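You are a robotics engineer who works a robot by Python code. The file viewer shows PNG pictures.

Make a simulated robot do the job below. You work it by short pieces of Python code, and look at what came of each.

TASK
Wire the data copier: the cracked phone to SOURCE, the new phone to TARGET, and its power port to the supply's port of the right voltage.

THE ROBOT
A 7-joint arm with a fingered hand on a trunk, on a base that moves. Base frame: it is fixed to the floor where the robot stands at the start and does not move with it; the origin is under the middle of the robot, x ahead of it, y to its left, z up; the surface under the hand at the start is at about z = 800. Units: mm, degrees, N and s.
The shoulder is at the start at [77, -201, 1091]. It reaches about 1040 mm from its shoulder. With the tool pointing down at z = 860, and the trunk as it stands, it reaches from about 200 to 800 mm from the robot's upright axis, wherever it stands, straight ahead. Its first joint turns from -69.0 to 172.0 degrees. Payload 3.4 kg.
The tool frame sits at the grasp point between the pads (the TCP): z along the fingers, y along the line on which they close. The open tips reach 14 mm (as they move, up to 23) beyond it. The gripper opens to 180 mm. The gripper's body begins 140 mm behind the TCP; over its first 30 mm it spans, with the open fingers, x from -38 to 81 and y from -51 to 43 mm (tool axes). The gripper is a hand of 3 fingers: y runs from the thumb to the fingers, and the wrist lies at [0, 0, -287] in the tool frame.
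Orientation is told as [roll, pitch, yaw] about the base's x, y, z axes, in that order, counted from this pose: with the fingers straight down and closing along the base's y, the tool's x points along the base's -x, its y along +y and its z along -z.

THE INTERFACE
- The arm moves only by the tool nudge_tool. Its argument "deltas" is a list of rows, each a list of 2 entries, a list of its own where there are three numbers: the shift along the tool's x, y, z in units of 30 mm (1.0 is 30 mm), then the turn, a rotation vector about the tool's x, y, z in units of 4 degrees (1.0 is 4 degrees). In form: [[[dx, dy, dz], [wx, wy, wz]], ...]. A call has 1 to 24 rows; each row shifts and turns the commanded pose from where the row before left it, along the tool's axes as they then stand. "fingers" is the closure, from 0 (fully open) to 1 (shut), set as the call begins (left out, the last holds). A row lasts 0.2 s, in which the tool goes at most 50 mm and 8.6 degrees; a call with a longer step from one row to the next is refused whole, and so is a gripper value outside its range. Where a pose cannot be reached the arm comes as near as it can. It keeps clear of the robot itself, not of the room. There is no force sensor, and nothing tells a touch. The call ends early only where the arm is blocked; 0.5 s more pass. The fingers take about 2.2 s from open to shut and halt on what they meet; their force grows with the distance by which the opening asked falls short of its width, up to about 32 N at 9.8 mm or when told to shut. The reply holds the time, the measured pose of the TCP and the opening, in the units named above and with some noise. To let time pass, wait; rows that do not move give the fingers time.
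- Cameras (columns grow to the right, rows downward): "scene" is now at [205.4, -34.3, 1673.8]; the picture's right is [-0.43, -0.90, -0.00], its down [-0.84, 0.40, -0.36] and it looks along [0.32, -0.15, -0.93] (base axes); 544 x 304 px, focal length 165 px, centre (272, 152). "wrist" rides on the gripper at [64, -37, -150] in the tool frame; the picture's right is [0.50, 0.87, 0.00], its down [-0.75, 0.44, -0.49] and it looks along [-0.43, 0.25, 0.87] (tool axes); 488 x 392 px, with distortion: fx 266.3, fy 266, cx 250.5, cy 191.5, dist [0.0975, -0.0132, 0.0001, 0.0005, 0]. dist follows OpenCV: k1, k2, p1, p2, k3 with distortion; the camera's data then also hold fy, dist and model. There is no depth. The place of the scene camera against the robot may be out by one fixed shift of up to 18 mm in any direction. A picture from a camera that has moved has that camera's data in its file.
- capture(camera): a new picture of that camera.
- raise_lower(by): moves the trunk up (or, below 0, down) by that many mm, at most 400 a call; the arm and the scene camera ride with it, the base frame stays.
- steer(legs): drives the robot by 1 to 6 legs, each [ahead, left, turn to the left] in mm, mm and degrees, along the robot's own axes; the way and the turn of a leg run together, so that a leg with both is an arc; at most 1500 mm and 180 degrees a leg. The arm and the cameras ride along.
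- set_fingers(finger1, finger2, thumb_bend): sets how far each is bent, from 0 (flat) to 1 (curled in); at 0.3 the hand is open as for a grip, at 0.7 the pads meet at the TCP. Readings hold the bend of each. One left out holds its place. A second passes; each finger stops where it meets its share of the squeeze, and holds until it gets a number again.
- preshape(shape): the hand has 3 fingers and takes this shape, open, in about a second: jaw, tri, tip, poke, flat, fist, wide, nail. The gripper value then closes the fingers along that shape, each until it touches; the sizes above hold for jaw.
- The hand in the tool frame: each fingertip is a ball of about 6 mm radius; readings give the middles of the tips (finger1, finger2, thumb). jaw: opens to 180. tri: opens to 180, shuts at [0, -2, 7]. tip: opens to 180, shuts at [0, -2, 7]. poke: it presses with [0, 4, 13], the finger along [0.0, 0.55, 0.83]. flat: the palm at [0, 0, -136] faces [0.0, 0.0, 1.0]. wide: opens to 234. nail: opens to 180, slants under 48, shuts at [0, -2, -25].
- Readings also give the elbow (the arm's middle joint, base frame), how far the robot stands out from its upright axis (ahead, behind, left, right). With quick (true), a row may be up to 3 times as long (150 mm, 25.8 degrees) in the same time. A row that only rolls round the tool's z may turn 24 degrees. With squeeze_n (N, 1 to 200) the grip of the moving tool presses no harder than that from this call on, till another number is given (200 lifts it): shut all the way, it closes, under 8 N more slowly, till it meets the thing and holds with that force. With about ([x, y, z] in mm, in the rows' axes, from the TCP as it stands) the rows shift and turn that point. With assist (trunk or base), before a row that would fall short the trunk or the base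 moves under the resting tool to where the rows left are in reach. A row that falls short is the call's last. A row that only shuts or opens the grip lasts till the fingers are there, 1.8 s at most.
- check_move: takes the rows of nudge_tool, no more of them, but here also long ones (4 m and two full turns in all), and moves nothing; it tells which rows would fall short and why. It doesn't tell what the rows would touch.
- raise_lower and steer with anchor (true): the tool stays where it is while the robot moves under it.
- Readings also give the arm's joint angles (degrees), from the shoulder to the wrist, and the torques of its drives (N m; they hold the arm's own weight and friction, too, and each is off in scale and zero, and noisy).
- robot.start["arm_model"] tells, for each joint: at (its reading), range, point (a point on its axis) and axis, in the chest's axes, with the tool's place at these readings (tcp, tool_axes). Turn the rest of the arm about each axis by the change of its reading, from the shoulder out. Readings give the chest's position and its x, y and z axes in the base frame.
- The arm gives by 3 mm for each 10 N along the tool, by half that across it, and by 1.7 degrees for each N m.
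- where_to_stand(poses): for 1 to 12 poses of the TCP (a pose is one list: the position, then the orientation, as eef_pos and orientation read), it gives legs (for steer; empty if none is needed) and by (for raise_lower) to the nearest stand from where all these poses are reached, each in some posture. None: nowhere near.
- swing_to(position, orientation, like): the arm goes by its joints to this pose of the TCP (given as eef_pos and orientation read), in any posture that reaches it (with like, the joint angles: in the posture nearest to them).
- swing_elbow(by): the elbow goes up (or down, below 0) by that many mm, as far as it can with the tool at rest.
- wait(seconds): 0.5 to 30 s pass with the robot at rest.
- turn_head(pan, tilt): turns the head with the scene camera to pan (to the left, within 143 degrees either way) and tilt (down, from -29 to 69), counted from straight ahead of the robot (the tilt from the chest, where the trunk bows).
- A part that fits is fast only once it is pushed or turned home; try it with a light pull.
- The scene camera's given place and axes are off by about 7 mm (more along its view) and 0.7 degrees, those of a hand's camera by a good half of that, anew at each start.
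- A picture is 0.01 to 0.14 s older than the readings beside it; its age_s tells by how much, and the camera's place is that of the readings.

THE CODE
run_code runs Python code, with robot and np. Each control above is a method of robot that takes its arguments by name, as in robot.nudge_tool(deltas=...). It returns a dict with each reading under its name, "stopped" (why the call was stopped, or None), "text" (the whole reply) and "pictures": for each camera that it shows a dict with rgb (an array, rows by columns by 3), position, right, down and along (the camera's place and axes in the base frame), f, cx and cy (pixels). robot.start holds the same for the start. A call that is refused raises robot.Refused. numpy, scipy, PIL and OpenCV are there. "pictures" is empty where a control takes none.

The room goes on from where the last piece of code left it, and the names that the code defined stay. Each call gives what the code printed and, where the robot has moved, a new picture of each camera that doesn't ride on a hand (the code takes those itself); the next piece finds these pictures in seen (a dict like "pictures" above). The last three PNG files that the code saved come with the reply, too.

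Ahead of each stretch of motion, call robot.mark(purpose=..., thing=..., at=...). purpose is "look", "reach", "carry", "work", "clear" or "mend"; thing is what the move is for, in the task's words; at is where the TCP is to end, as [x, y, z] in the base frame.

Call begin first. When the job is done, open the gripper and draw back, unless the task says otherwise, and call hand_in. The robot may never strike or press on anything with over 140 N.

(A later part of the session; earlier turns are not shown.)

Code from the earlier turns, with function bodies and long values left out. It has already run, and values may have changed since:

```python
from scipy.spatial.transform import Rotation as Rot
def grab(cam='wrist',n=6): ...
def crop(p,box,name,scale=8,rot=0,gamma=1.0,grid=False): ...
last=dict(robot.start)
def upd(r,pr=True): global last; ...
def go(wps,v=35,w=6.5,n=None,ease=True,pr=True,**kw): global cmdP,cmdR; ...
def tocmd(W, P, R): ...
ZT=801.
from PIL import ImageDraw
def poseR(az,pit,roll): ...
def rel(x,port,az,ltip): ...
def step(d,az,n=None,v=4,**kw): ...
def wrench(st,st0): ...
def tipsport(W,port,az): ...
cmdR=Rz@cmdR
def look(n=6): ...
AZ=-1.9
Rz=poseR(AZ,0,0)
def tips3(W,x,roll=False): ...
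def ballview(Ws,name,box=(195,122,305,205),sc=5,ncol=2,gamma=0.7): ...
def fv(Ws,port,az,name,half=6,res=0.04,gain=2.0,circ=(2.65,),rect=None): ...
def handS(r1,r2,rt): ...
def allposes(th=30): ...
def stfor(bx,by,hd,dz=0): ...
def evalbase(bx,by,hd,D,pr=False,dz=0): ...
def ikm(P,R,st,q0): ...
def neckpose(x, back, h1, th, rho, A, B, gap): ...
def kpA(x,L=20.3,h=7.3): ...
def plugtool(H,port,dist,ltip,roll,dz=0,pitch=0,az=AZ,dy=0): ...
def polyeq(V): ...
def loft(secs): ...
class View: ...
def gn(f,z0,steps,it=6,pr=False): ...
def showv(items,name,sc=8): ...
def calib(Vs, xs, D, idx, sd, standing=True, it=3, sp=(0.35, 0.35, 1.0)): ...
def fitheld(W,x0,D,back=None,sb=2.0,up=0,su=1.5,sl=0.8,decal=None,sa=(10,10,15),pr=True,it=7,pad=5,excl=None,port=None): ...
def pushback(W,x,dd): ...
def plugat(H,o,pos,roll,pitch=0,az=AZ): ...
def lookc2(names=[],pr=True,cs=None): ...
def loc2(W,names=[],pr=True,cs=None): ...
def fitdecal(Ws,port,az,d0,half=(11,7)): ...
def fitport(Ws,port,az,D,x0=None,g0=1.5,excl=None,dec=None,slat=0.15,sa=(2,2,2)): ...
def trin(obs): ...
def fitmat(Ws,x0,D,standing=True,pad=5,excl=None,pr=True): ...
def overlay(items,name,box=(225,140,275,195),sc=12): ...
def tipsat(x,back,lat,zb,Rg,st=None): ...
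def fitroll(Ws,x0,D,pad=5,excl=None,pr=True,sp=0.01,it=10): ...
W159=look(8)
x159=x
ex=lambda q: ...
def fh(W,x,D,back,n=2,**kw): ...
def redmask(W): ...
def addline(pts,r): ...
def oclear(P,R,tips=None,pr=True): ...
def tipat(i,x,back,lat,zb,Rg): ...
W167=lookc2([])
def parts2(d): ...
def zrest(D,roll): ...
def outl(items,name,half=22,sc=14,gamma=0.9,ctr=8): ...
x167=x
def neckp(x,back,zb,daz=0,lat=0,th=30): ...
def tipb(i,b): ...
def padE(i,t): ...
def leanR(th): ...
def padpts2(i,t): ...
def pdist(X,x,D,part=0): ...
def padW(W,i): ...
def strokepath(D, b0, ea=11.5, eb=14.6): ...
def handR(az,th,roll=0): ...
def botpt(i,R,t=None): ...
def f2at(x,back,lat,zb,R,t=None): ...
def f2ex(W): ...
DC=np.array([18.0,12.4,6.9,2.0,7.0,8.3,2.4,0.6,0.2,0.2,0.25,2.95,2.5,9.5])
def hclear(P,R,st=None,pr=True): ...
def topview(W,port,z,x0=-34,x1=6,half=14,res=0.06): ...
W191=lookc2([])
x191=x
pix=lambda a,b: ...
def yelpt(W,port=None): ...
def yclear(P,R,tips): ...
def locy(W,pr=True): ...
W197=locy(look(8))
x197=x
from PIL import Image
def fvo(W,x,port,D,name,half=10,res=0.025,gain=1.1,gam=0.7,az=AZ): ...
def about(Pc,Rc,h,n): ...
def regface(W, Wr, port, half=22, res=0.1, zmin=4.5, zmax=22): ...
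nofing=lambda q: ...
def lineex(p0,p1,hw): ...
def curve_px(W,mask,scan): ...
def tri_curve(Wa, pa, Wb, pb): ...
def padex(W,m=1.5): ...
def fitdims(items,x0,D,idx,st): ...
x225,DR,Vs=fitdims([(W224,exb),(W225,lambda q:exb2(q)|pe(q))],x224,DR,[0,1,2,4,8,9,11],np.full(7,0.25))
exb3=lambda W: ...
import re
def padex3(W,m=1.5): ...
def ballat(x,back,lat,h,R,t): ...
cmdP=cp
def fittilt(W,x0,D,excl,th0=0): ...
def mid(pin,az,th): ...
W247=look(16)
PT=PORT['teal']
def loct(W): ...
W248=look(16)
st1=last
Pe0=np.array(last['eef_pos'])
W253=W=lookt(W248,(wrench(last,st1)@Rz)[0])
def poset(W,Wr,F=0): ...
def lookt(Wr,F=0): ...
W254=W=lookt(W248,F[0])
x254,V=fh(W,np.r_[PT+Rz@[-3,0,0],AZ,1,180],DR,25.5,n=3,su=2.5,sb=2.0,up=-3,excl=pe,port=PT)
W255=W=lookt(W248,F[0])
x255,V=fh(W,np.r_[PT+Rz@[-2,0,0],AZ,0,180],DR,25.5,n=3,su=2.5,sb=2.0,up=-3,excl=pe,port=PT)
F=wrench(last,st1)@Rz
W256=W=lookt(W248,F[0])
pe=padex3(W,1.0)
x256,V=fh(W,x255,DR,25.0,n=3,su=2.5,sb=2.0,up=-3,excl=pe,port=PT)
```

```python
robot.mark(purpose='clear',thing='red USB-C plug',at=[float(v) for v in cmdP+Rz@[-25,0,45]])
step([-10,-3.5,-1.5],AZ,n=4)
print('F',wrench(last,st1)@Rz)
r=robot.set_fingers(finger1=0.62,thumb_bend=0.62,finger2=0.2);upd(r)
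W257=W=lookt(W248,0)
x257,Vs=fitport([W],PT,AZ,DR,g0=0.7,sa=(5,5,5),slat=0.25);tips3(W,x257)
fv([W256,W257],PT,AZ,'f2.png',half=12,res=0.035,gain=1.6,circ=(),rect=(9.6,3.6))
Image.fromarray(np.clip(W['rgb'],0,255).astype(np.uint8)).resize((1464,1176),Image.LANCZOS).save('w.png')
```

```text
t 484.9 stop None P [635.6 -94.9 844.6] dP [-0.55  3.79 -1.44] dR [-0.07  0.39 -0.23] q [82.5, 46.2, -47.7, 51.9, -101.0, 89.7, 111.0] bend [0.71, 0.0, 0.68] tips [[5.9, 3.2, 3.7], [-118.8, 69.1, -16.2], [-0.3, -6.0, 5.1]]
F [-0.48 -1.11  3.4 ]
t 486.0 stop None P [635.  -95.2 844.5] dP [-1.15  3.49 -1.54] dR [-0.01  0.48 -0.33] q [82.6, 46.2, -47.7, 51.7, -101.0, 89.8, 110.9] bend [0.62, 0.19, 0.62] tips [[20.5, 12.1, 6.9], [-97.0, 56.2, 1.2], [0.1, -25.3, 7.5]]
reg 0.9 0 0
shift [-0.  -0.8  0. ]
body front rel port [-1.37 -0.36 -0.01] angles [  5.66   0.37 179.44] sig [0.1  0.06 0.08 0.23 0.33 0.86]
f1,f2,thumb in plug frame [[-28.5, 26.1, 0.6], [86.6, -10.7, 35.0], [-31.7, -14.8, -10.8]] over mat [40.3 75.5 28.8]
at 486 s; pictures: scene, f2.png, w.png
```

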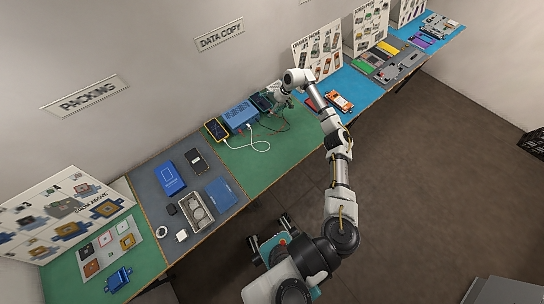

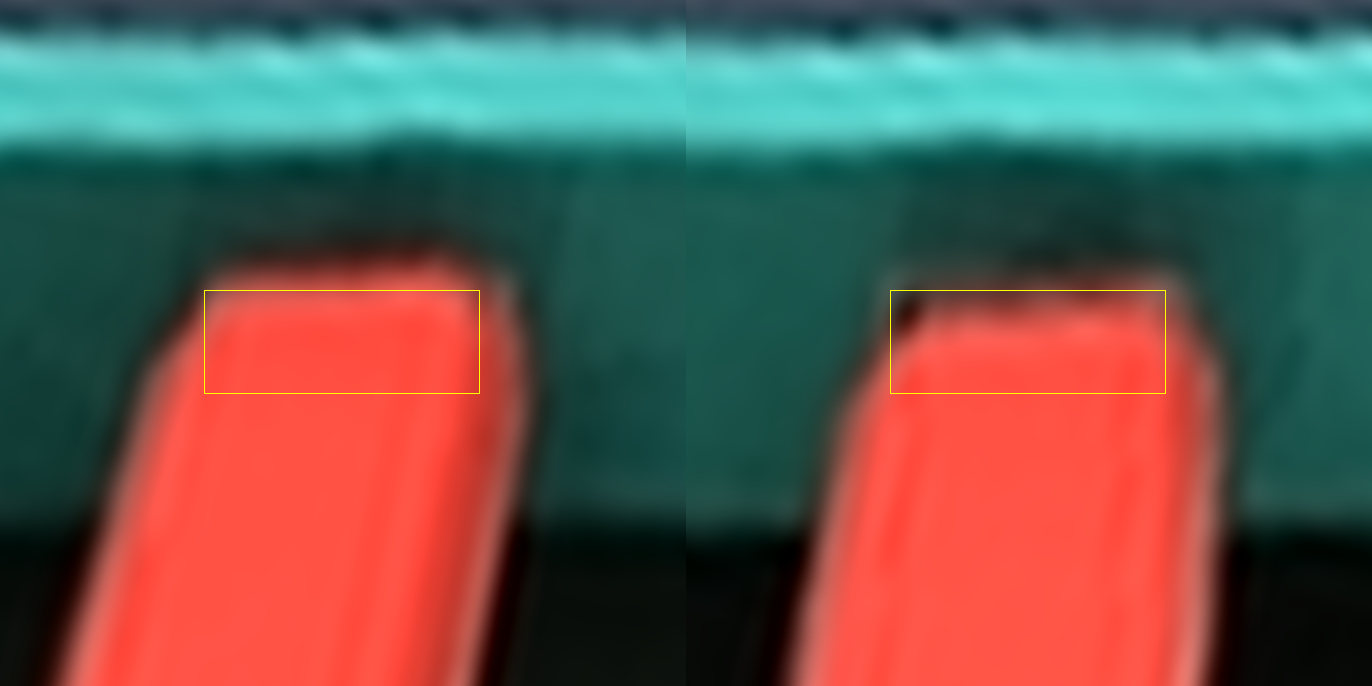

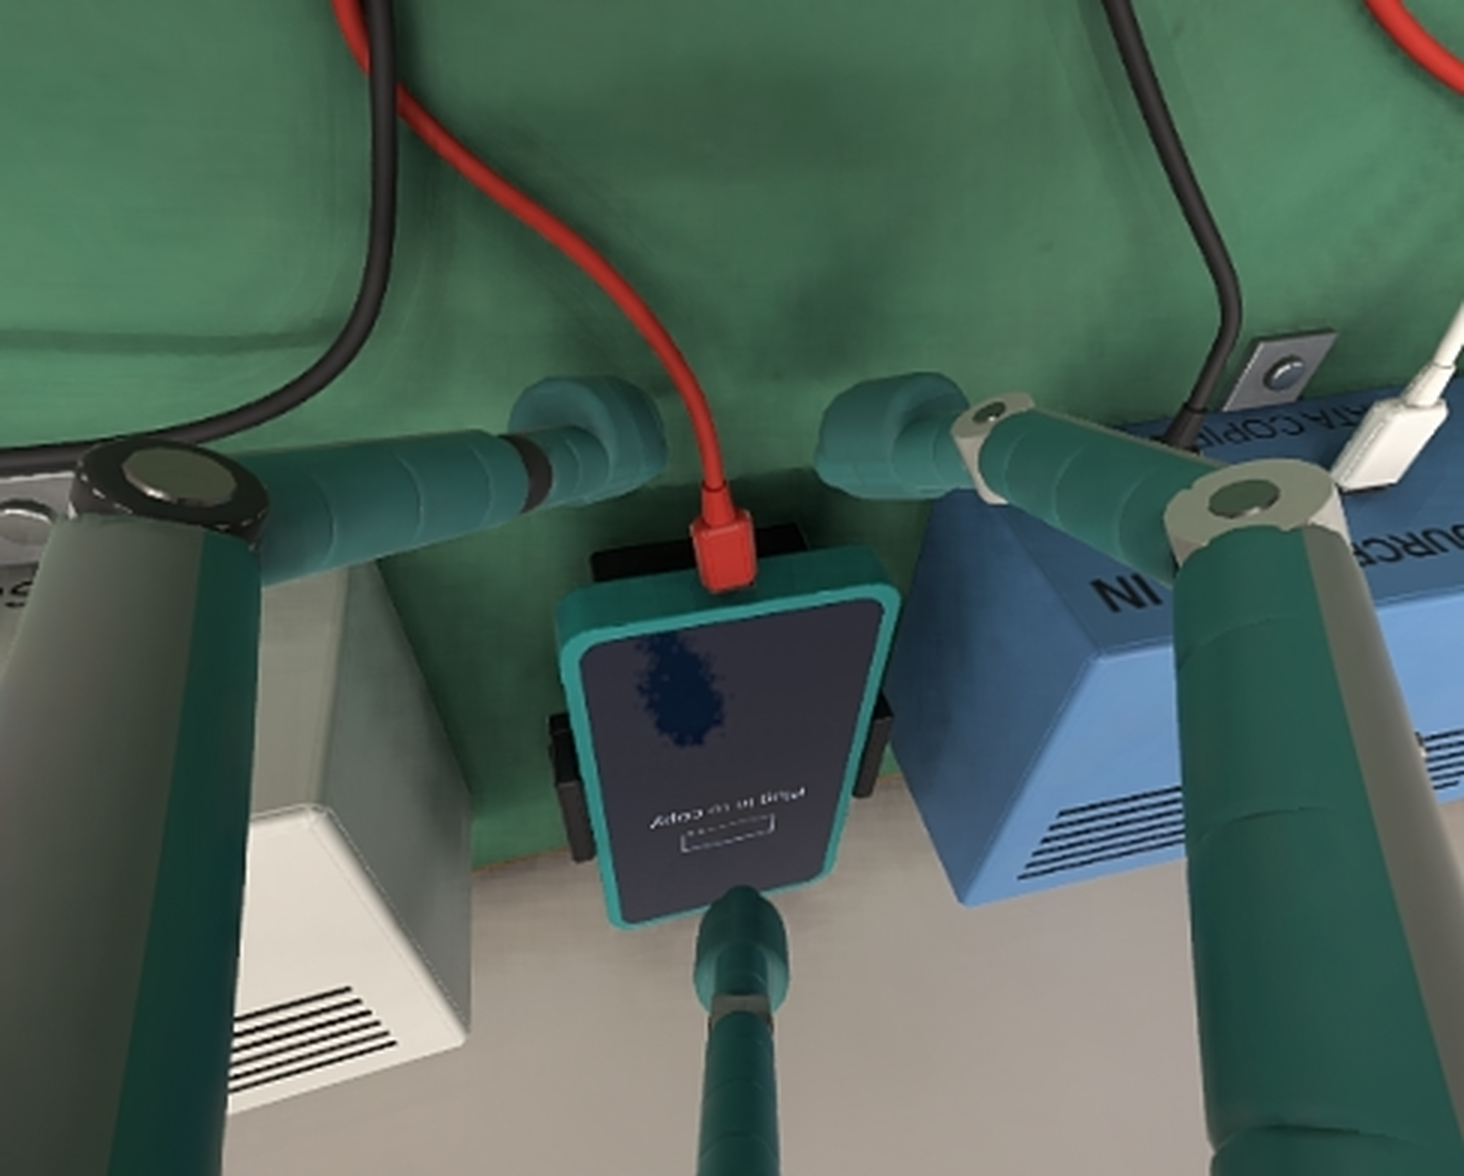

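```python
T=[]
for k in ['W156','W157','W158','W159','W160','W161','W162','W163','W164','W166','W167','W168','W191','W197']:
    Wk=globals()[k];a=np.clip(Wk['rgb'],0,255)[100:240,190:310].astype(np.uint8);im=Image.fromarray(a).resize((300,350),Image.BICUBIC);ImageDraw.Draw(im).text((2,2),k,fill=(255,255,0));T.append(np.array(im))
T.append(T[0]*0)
Image.fromarray(np.vstack([np.hstack(T[i:i+5]) for i in(0,5,10)])).save('m.png')
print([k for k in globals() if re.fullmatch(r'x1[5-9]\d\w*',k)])
```

```text
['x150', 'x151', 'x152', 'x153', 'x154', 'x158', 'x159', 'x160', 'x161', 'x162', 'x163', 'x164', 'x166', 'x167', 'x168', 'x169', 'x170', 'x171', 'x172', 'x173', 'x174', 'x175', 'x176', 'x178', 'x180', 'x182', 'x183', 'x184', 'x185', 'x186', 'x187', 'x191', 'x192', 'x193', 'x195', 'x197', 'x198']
at 486 s; pictures: m.png
```

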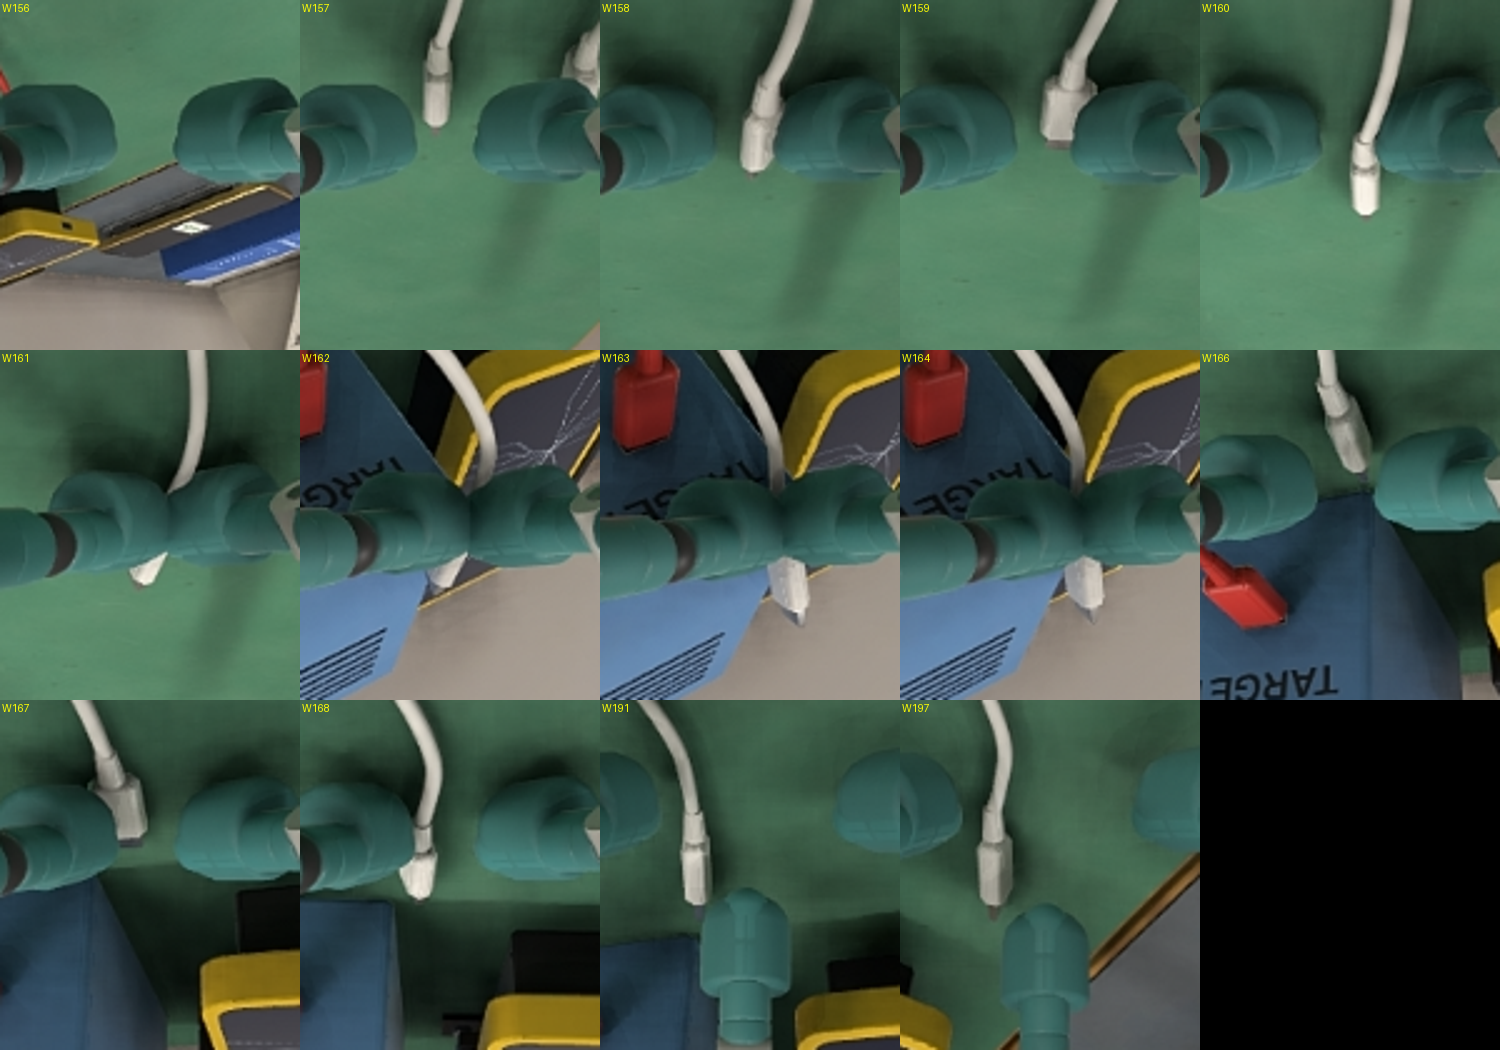

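```python
def fitdims2(items,D,idx,st,sp=1.5):
    # items: (W,x,excl); pose on mat with roll, per picture
    Vs=[View(W,x,d=D,pad=4,excl=e) for W,x,e in items];n=len(items)
    def XD(z):
        d=D.copy();d[idx]+=z[5*n:];xs=[]
        for i,(W,x0,e) in enumerate(items):
            x=x0.copy();x[[0,1,3,5,4]]+=z[5*i:5*i+5];x[2]=ZT+zrest(d,x[5]);xs.append(x)
        return xs,d
    def f(z):
        xs,d=XD(z);EQ=parts2(d);return np.r_[np.concatenate([V.res(x,EQ) for V,x in zip(Vs,xs)]),np.repeat(np.r_[z[5*n:]/sp,z[4:5*n:5]/1.5],16)/4*2.5]
    z,r,sg=gn(f,np.zeros(5*n+len(idx)),np.r_[np.tile([.25,.25,.8,2,1],n),st],it=10);xs,d=XD(z);print(*xs,d,(sg[5*n:]*2.5).round(2),r.std()*6,sep='\n');return xs,d,Vs
it=[(W191,x191,padex3(W191)),(W197,x197,padex3(W197)),(W159,x159,padex3(W159)),(W167,x167,padex3(W167))]
for W_,x_,e in it: print(x_)
xs,dW,Vs=fitdims2(it,DC,[0,1,2,4,8,9],np.full(6,0.25))
showv([(V,x,dW) for V,x in zip(Vs,xs)],'v.png',sc=11)
```

```text
[644.68 165.86 807.2  -12.2    0.    90.  ]
[642.6  263.76 807.26  30.43   0.   113.53]
[435.54  17.41 805.01  88.87   0.   186.79]
[645.14 174.23 804.45  -5.98   0.     0.  ]
[645.29 165.62 807.06 -12.33   1.    82.8 ]
[643.15 264.04 807.09  30.67   1.71 114.67]
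[435.84  16.48 805.93  88.06   1.89 200.87]
[644.4  174.81 805.02  -5.22   0.11  -3.35]
[19.21 11.75  7.61  2.    7.75  8.3   2.4   0.6   0.2   1.29  0.25  2.95  2.5   9.5 ]
[0.14 0.07 0.05 0.37 0.1  0.05]
7.171037226639765
at 486 s; pictures: v.png
```

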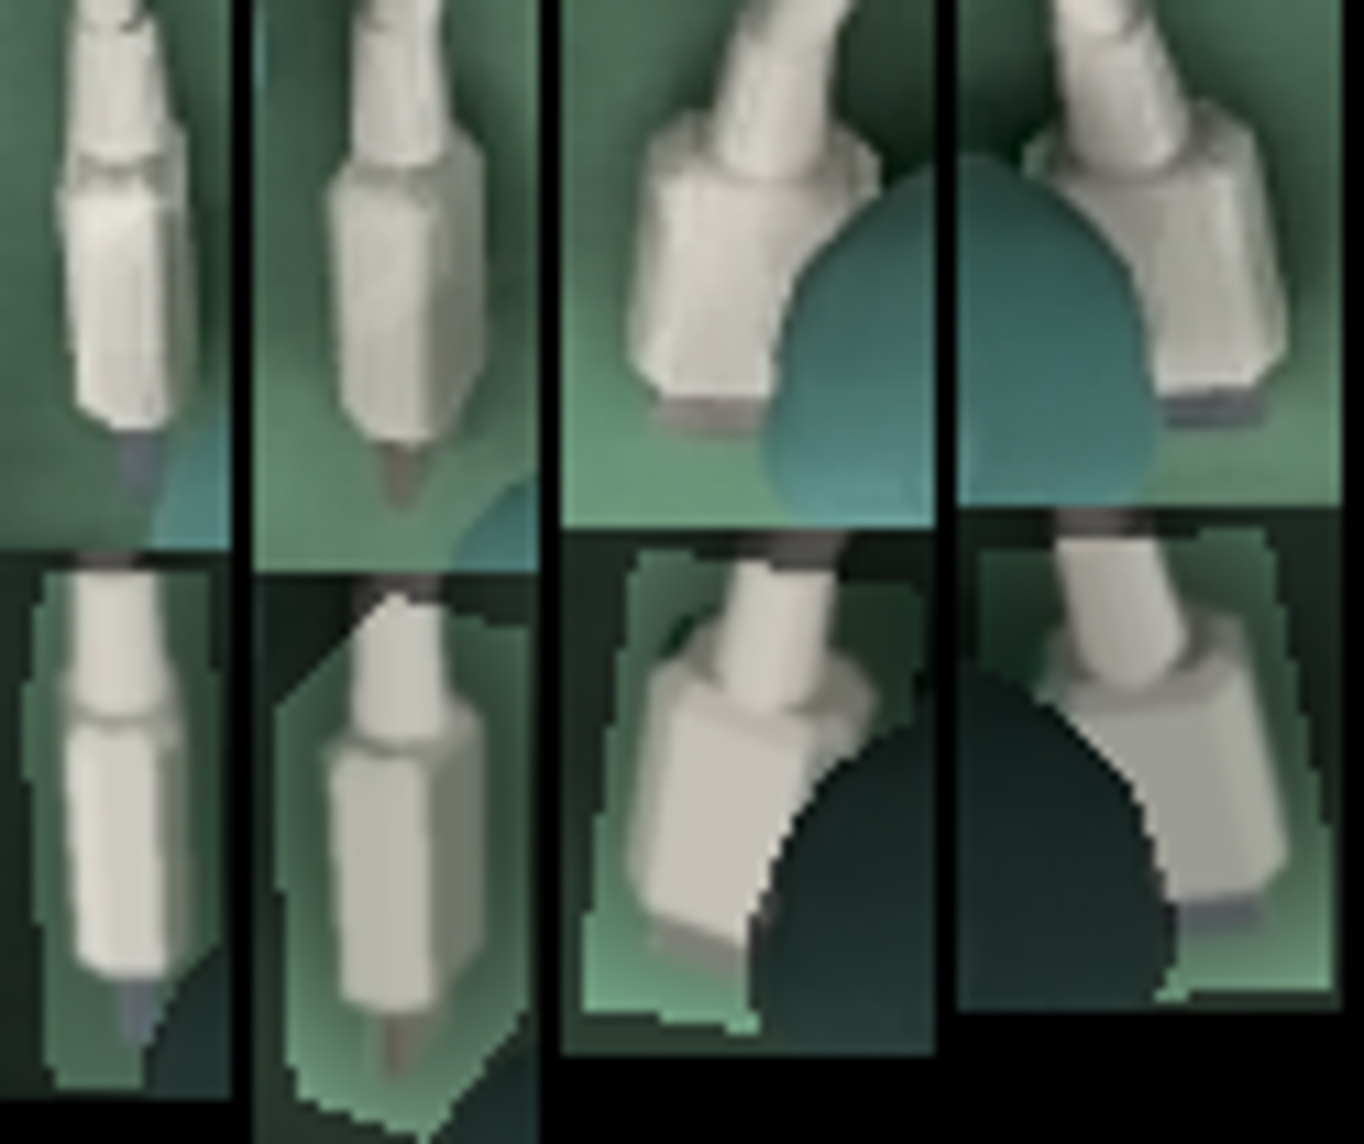

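```python
Rg=handR(AZ,24);mt=(tipb(0,0.69)+tipb(2,0.69))/2
G=PT+Rz@[-27.5,-0.5,-1.5];Pg=G-Rg@mt;Pc,Rc=tocmd(W257,Pg,Rg);print(Pc-cmdP,np.degrees(Rot.from_matrix(Rc@cmdR.T).as_rotvec()))
mo=(np.array(last['fingertips'][0])+last['fingertips'][2])/2
hclear(Pg+Rz@[3,0,0],Rg)
robot.mark(purpose='mend',thing="red USB-C plug: straighten and reseat in the new phone",at=[float(v) for v in Pc])
go(about(Pc,Rc,mo,3),v=8,w=5.5,squeeze_n=12)
W258=W=look(16);poset(W,W247,0);st1=last
x258,Vs=fitport([W],PT,AZ,DR,g0=1.2,sa=(5,5,5),slat=0.25);tipsport(W,PT,AZ)
fv([W257,W258],PT,AZ,'f2.png',half=12,res=0.035,gain=1.6,circ=(),rect=(9.6,3.6))
ballview(['W257','W258'],'b.png',sc=6,box=(195,122,305,250))
```

```text
[-4.2  -1.02  1.29] [-14.57  -6.81  -3.31]
{'mat': (26.8, 26), 'cop': (42.9, 1), 'yel': (246.4, 7), 'teal': (24.1, 0), 'sup': (43.3, 27)}
t 487.4 stop None P [631.5 -97.3 845.8] dP [-0.45  2.41 -1.53] dR [0.01 0.28 0.19] q [79.8, 52.5, -50.8, 72.6, -111.3, 82.8, 124.0] bend [0.62, 0.2, 0.62] tips [[20.5, 12.1, 6.9], [-96.7, 56.2, 0.5], [0.6, -25.2, 8.4]]
reg 0.96 0 0
shift [ 0.  -1.4  0.5]
body front rel port [-0.46 -0.63  0.13] angles [  1.7    3.9  181.43] sig [0.13 0.04 0.08 0.15 0.38 0.32]
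tips rel port [array([-34.41,  19.82,  -4.4 ]), array([-34.88, -22.44,  -6.27])]
at 487 s; pictures: scene, f2.png, b.png
```

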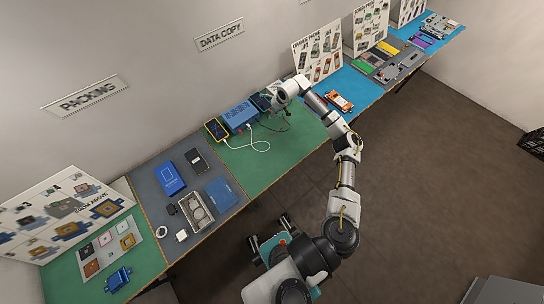

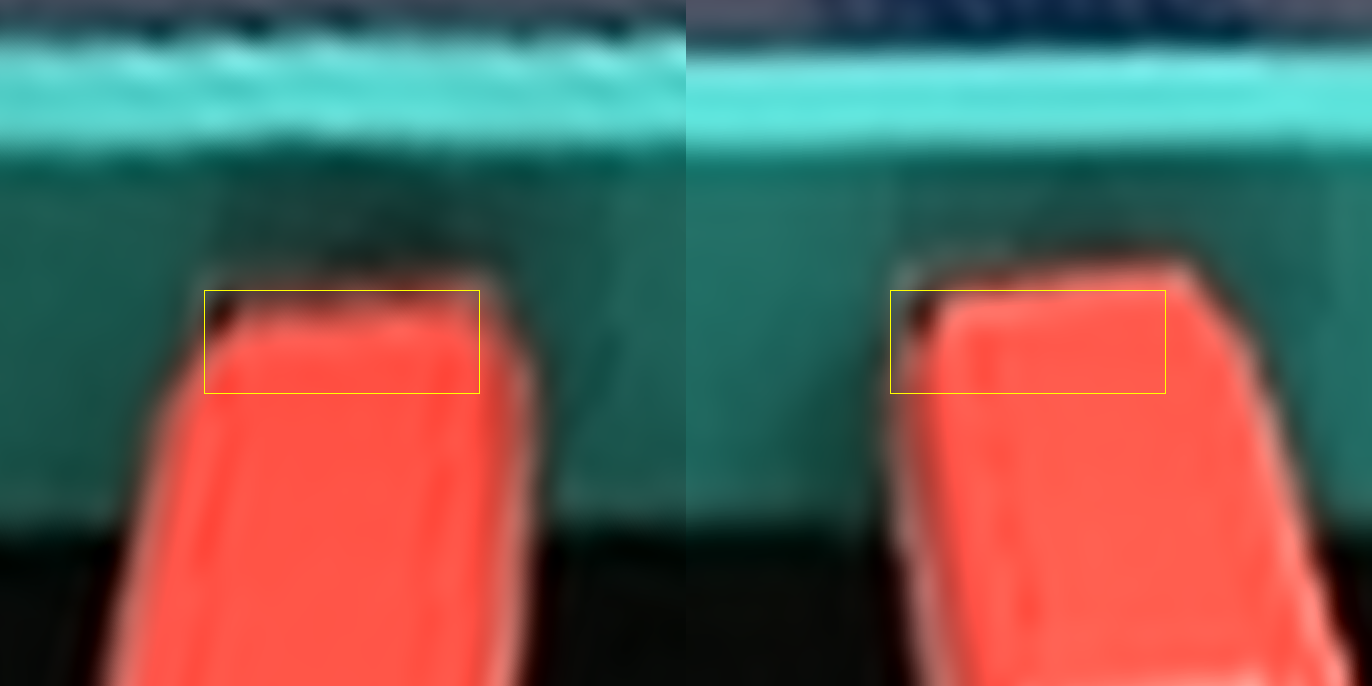

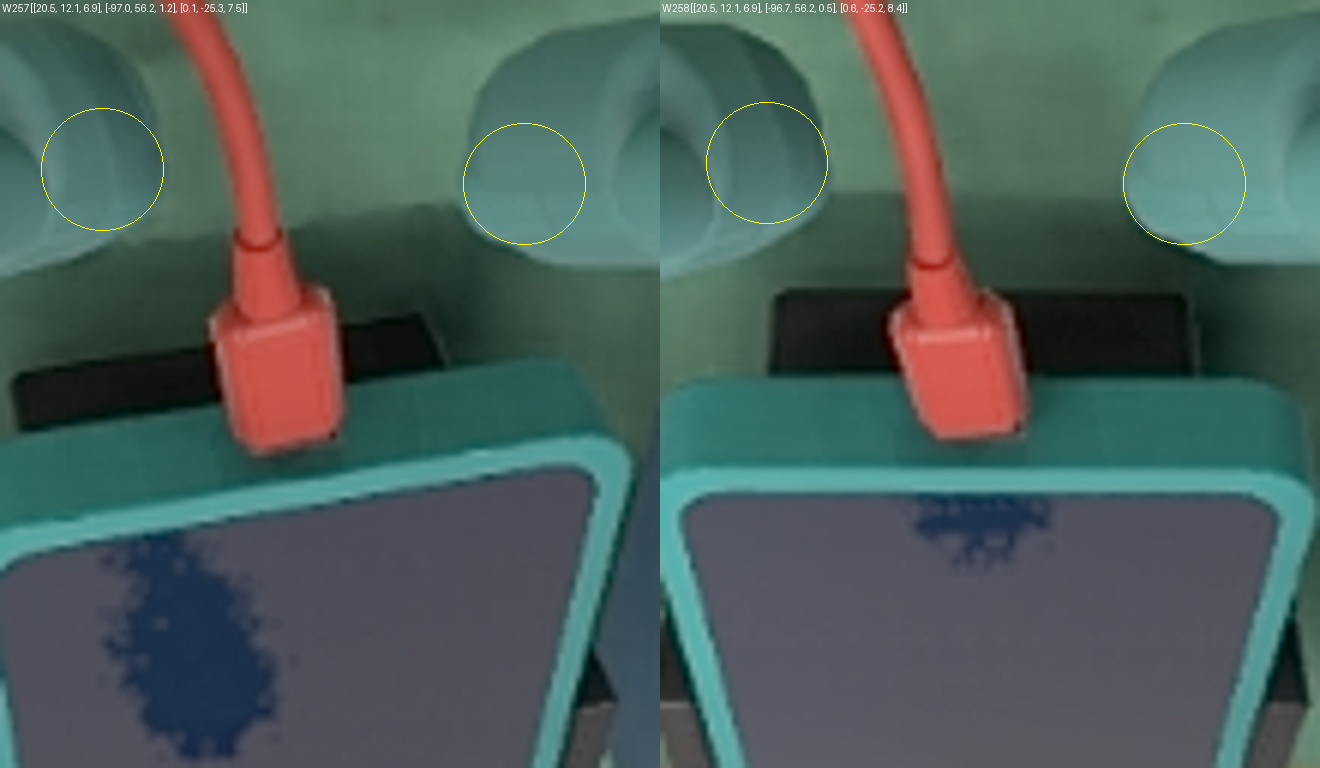

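```python
items=[]
for W in (W257,W258):
  for y0 in (6,12):
    x0=np.r_[PT+Rz@[-1.5,-0.5,0],AZ+y0,1,180]
    for it in range(2):
        V=View(W,x0,d=DR,pad=4);EQ=parts2(DR)
        def X(z): return np.r_[x0[:3]+Rz@z[:3],x0[3:]+z[3:]]
        def f(z):
            x=X(z);Rx=poseR(*x[3:]);p=list(((PT+Rz@[2.5,0,0]-x[:3])@Rx)[1:]/0.3)+[x[4]/5,(x[5]-180)/5]
            return np.r_[V.res(x,EQ),np.repeat(p,16)/4*2.5]
        z,r,sg=gn(f,np.zeros(6),np.array([.3,.15,.15,.7,.7,1.2]),it=8);x0=X(z)
    print(Rz.T@(x0[:3]-PT),x0[3:]-[AZ,0,0],(r.std()*6).round(1),Rz.T@(W['position']-PT));items.append((V,x0,DR))
showv(items,'v.png',sc=9)
W=W258;Image.fromarray(np.clip(W['rgb'],0,255).astype(np.uint8)).resize((1464,1176),Image.LANCZOS).save('w.png')
S=grab('scene',12);crop(S,(205,85,325,185),'s.png',scale=11)
```

```text
[-1.87 -0.63  0.26] [  8.6   -2.5  178.38] 7.3 [-130.7   -32.58  120.7 ]
[-1.81 -0.65  0.23] [  8.5   -2.51 178.81] 7.3 [-130.7   -32.58  120.7 ]
[-1.08 -1.34  0.09] [  8.56  -2.49 178.48] 8.6 [-149.74   -0.01  111.88]
[-1.62 -1.31  0.46] [  8.63  -2.78 179.38] 7.9 [-149.74   -0.01  111.88]
at 487 s; pictures: v.png, w.png, s.png
```

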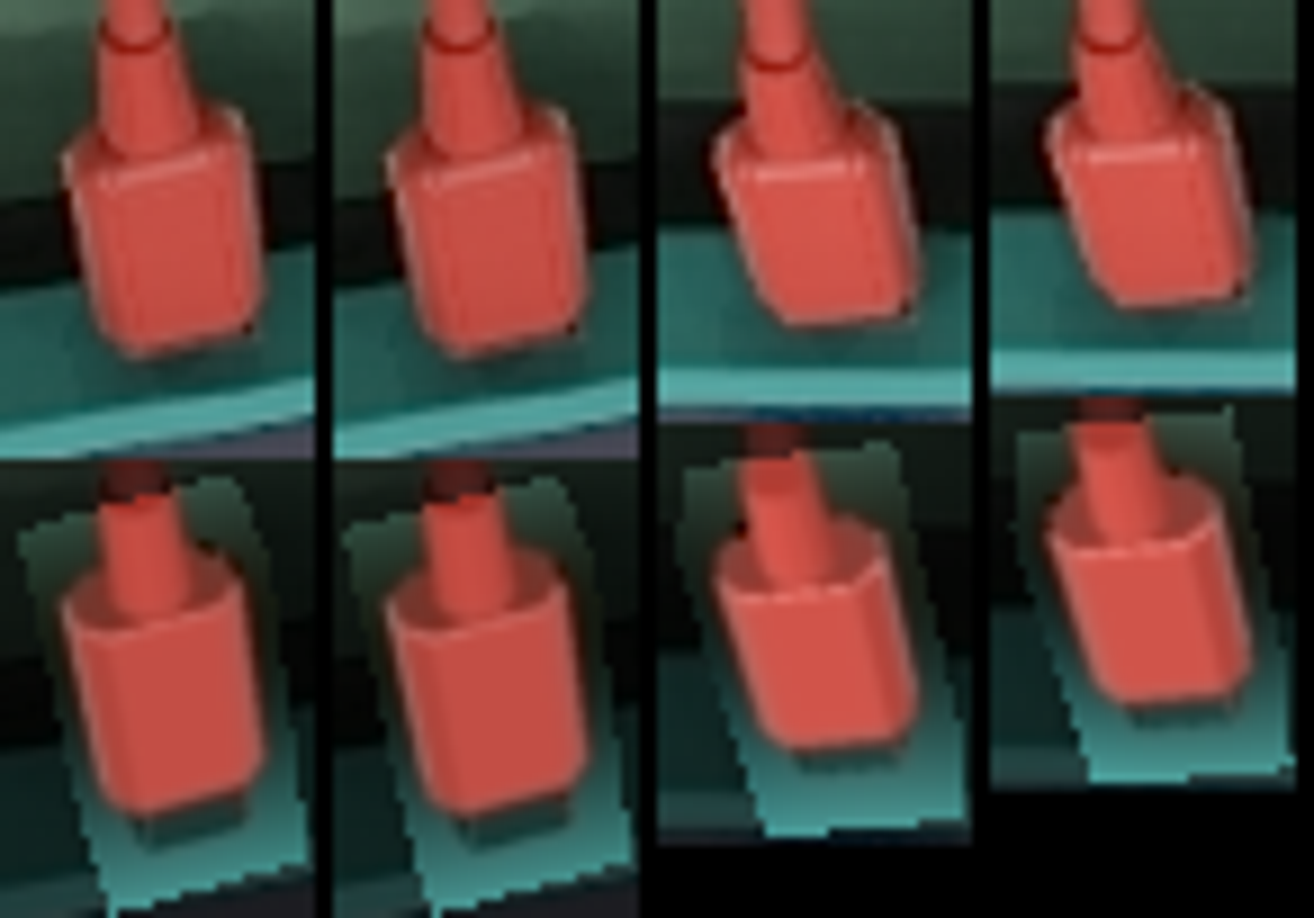

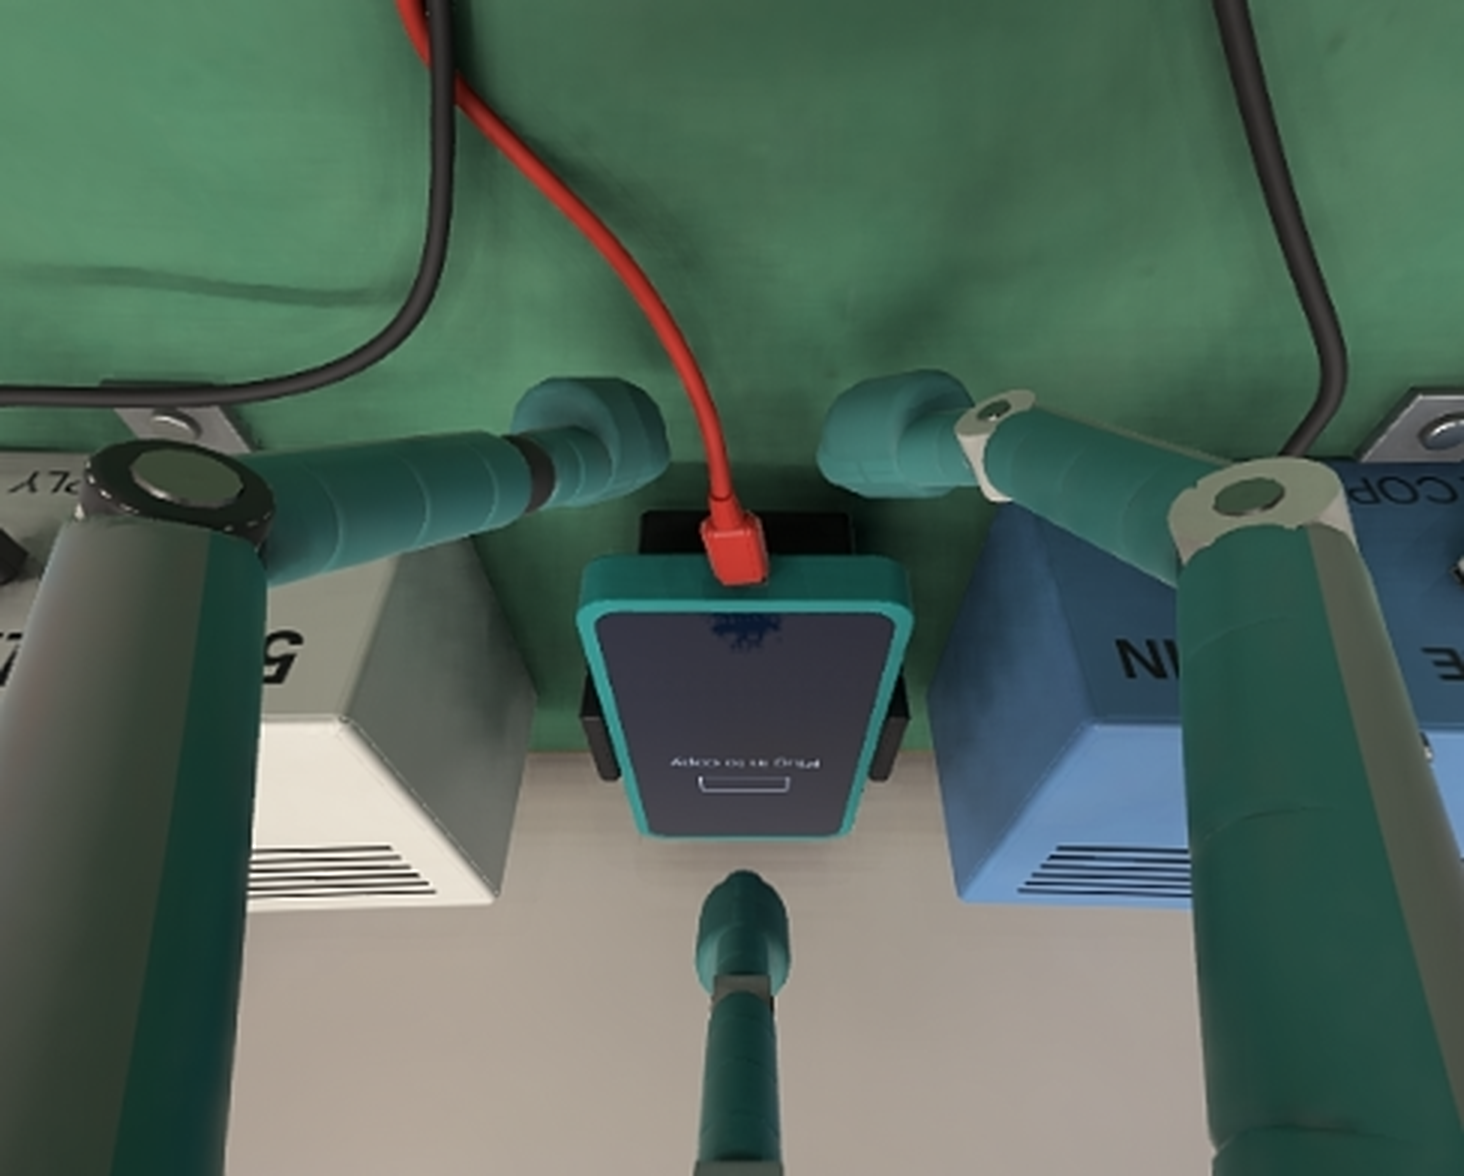

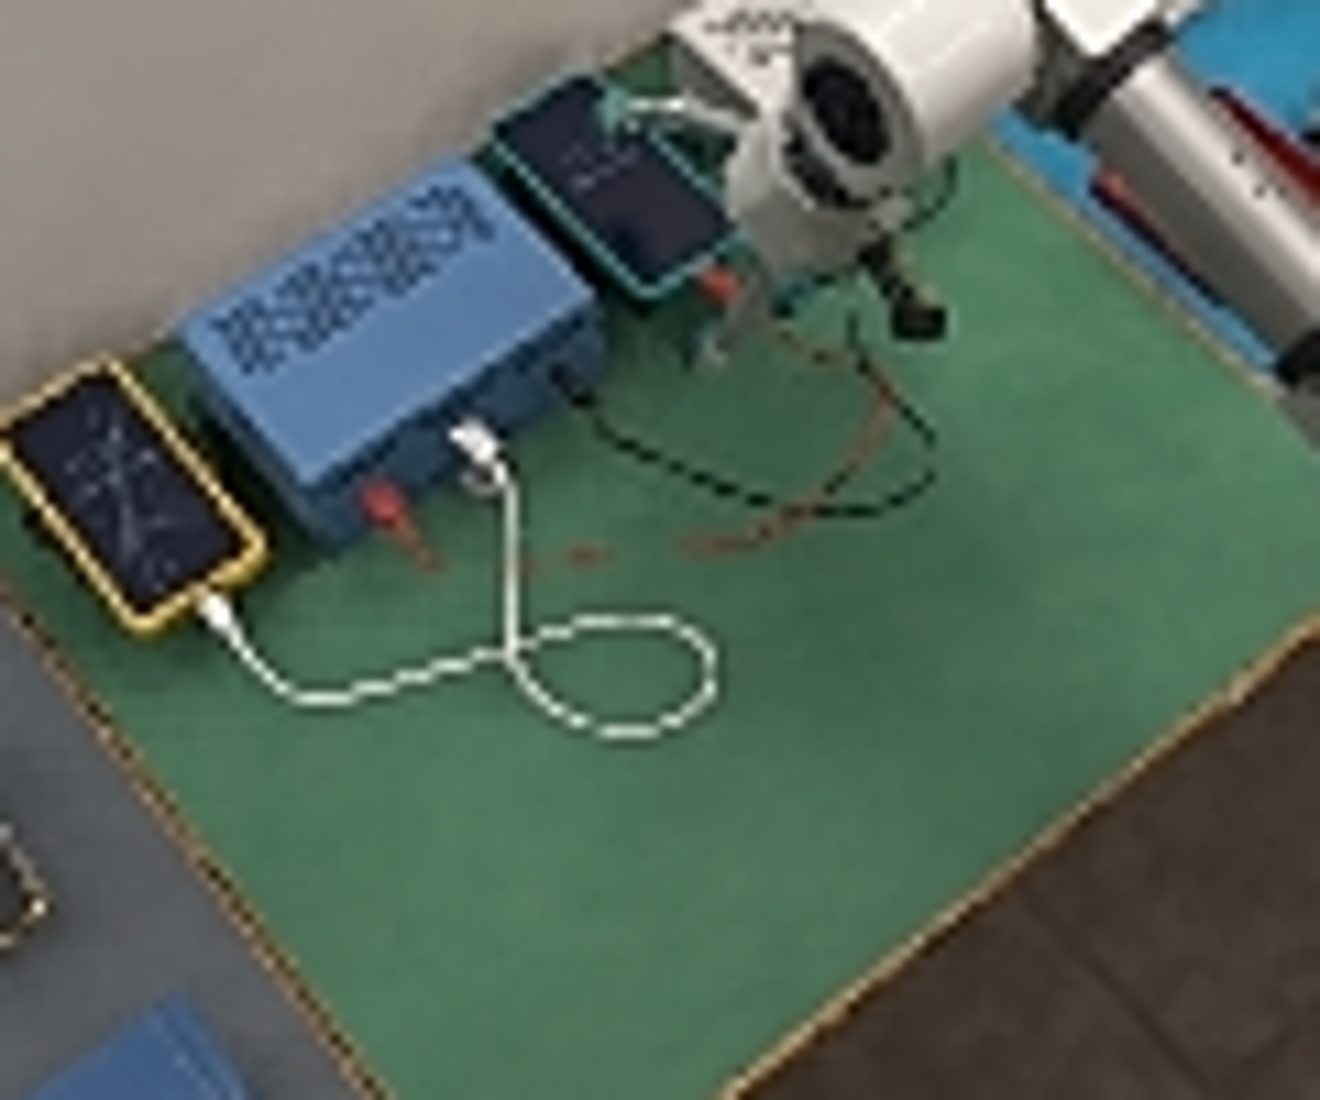

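```python
step([0,-3.3,1.0],AZ,n=2)
r=robot.set_fingers(finger1=0.76,thumb_bend=0.76);upd(r)
def fitin(W,x0,D,port,excl=None):
    for it in range(2):
        V=View(W,x0,d=D,pad=4,excl=excl);EQ=parts2(D)
        def X(z): return np.r_[x0[:3]+Rz@z[:3],x0[3:]+z[3:]]
        def f(z):
            x=X(z);Rx=poseR(*x[3:]);p=list(((port+Rz@[2.5,0,0]-x[:3])@Rx)[1:]/[0.6,0.25])+[x[4]/5,(x[5]-180)/5]
            return np.r_[V.res(x,EQ),np.repeat(p,16)/4*2.5]
        z,r,sg=gn(f,np.zeros(6),np.array([.3,.15,.15,.7,.7,1.2]),it=8);x0=X(z)
    print('front',Rz.T@(x0[:3]-port),'yaw,pitch,roll',x0[3:]-[AZ,0,0],(r.std()*6).round(1));return x0,V
F=wrench(last,st1)@Rz;print('F',F)
W259=W=lookt(W258,0);x259,V=fitin(W,np.r_[PT+Rz@[-1.5,-1.2,0],AZ+8,-2,180],DR,PT,padex3(W,1));tipsport(W,PT,AZ);tips3(W,x259)
ballview(['W258','W259'],'b.png',sc=6,box=(195,122,305,250))
```

```text
t 488.3 stop None P [ 631.2 -100.   847.3] dP [-0.65  3.01 -1.03] dR [0.13 0.45 0.19] q [80.0, 52.6, -50.7, 72.2, -111.1, 82.9, 123.5] bend [0.62, 0.2, 0.62] tips [[20.5, 12.1, 6.9], [-96.7, 56.2, 0.5], [0.6, -25.2, 8.4]]
t 489.2 stop None P [630.6 -99.5 846.2] dP [-1.25  3.51 -2.13] dR [0.05 0.5  0.16] q [79.9, 52.6, -50.7, 72.2, -111.1, 83.0, 123.6] bend [0.7, 0.2, 0.67] tips [[6.7, 4.8, 2.9], [-96.7, 56.2, 0.5], [0.0, -8.1, 5.0]]
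F [2.79 0.24 0.44]
reg 0.97 0 0
shift [ 0.   0.7 -1.2]
front [-1.28 -0.96  0.36] yaw,pitch,roll [  7.64  -3.34 181.5 ] 7.7
tips rel port [array([-28.37,   4.04,   2.44]), array([-28.04, -10.48,   0.28])]
f1,f2,thumb in plug frame [[-26.3, 8.6, 0.6], [73.4, -11.9, 55.3], [-27.7, -5.9, -1.7]] over mat [42.3 91.1 40.2]
at 489 s; pictures: scene, b.png
```

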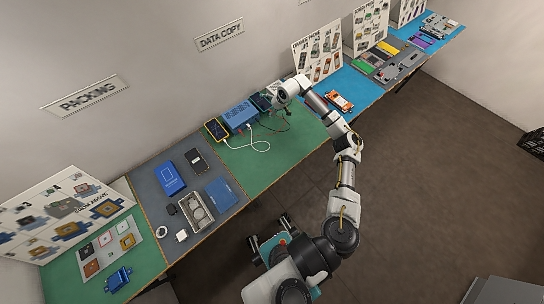

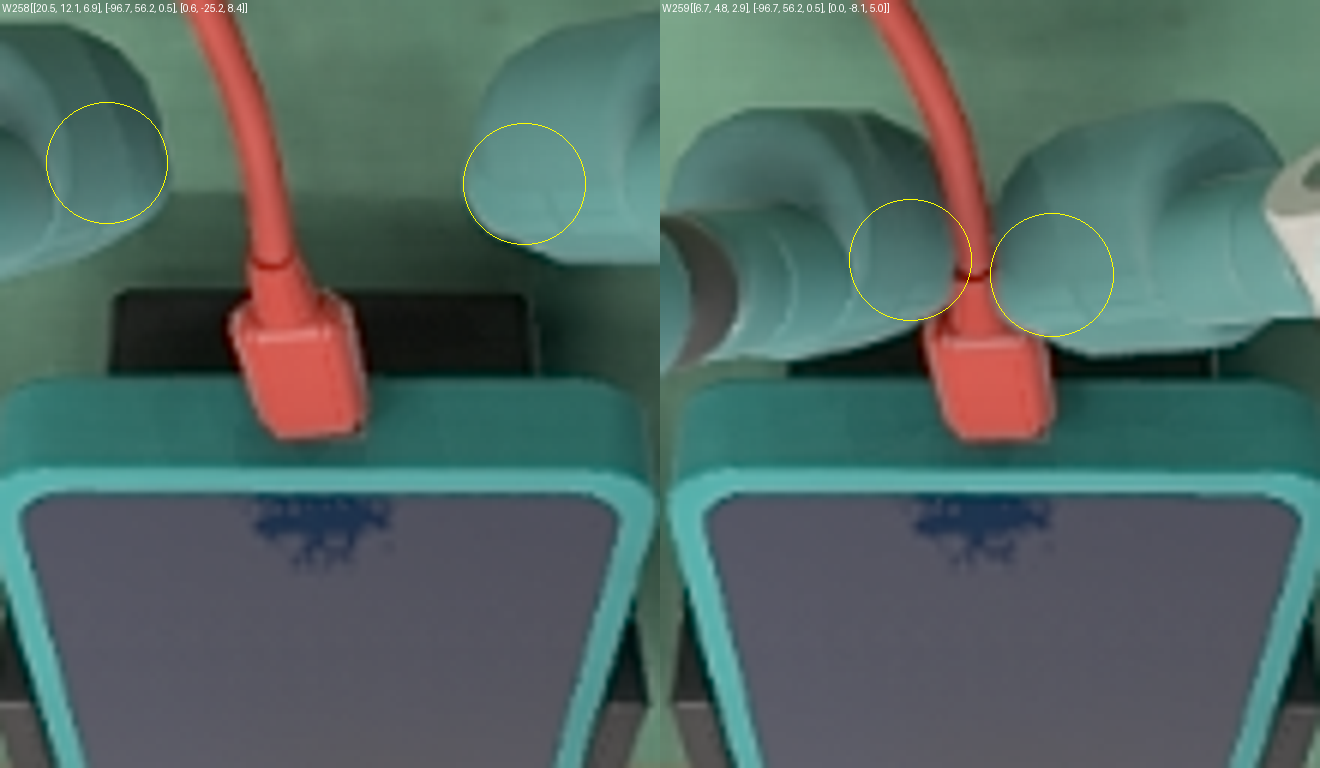

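```python
robot.mark(purpose='work',thing="red USB-C plug home in the new phone's port",at=[float(v) for v in cmdP+Rz@[5.5,6,-1]])
go([(cmdP+Rz@[1.5,3.5,-1],cmdR),(cmdP+Rz@[5.5,6,-1],cmdR)],v=2,n=4,squeeze_n=16)
F=wrench(last,st1)@Rz;print('F',F)
W260=W=lookt(W258,F[0]);x260,V=fitin(W,np.r_[PT+Rz@[-0.8,-0.6,0],AZ+1,0,180],DR,PT,padex3(W,1));tipsport(W,PT,AZ)
fv([W258,W260],PT,AZ,'f2.png',half=12,res=0.035,gain=1.6,circ=(),rect=(9.6,3.6))
ballview(['W259','W260'],'b.png',sc=6,box=(195,122,305,250))
```

```text
t 490.3 stop None P [633.3 -96.  846.4] dP [-4.24  1.2  -0.93] dR [-0.3   0.49 -0.05] q [80.1, 51.9, -51.0, 72.1, -111.8, 83.1, 124.3] bend [0.71, 0.2, 0.67] tips [[6.6, 1.8, 3.4], [-96.7, 56.2, 0.5], [-0.2, -10.0, 6.0]]
F [10.    0.92  0.45]
reg 0.98 0 0
shift [ 0.   0.7 -1.1]
front [-1.42 -0.49  0.34] yaw,pitch,roll [  3.41  -0.54 181.09] 7.0
tips rel port [array([-28.14,   5.18,   0.52]), array([-27.03,  -8.43,  -1.84])]
at 490 s; pictures: scene, f2.png, b.png
```

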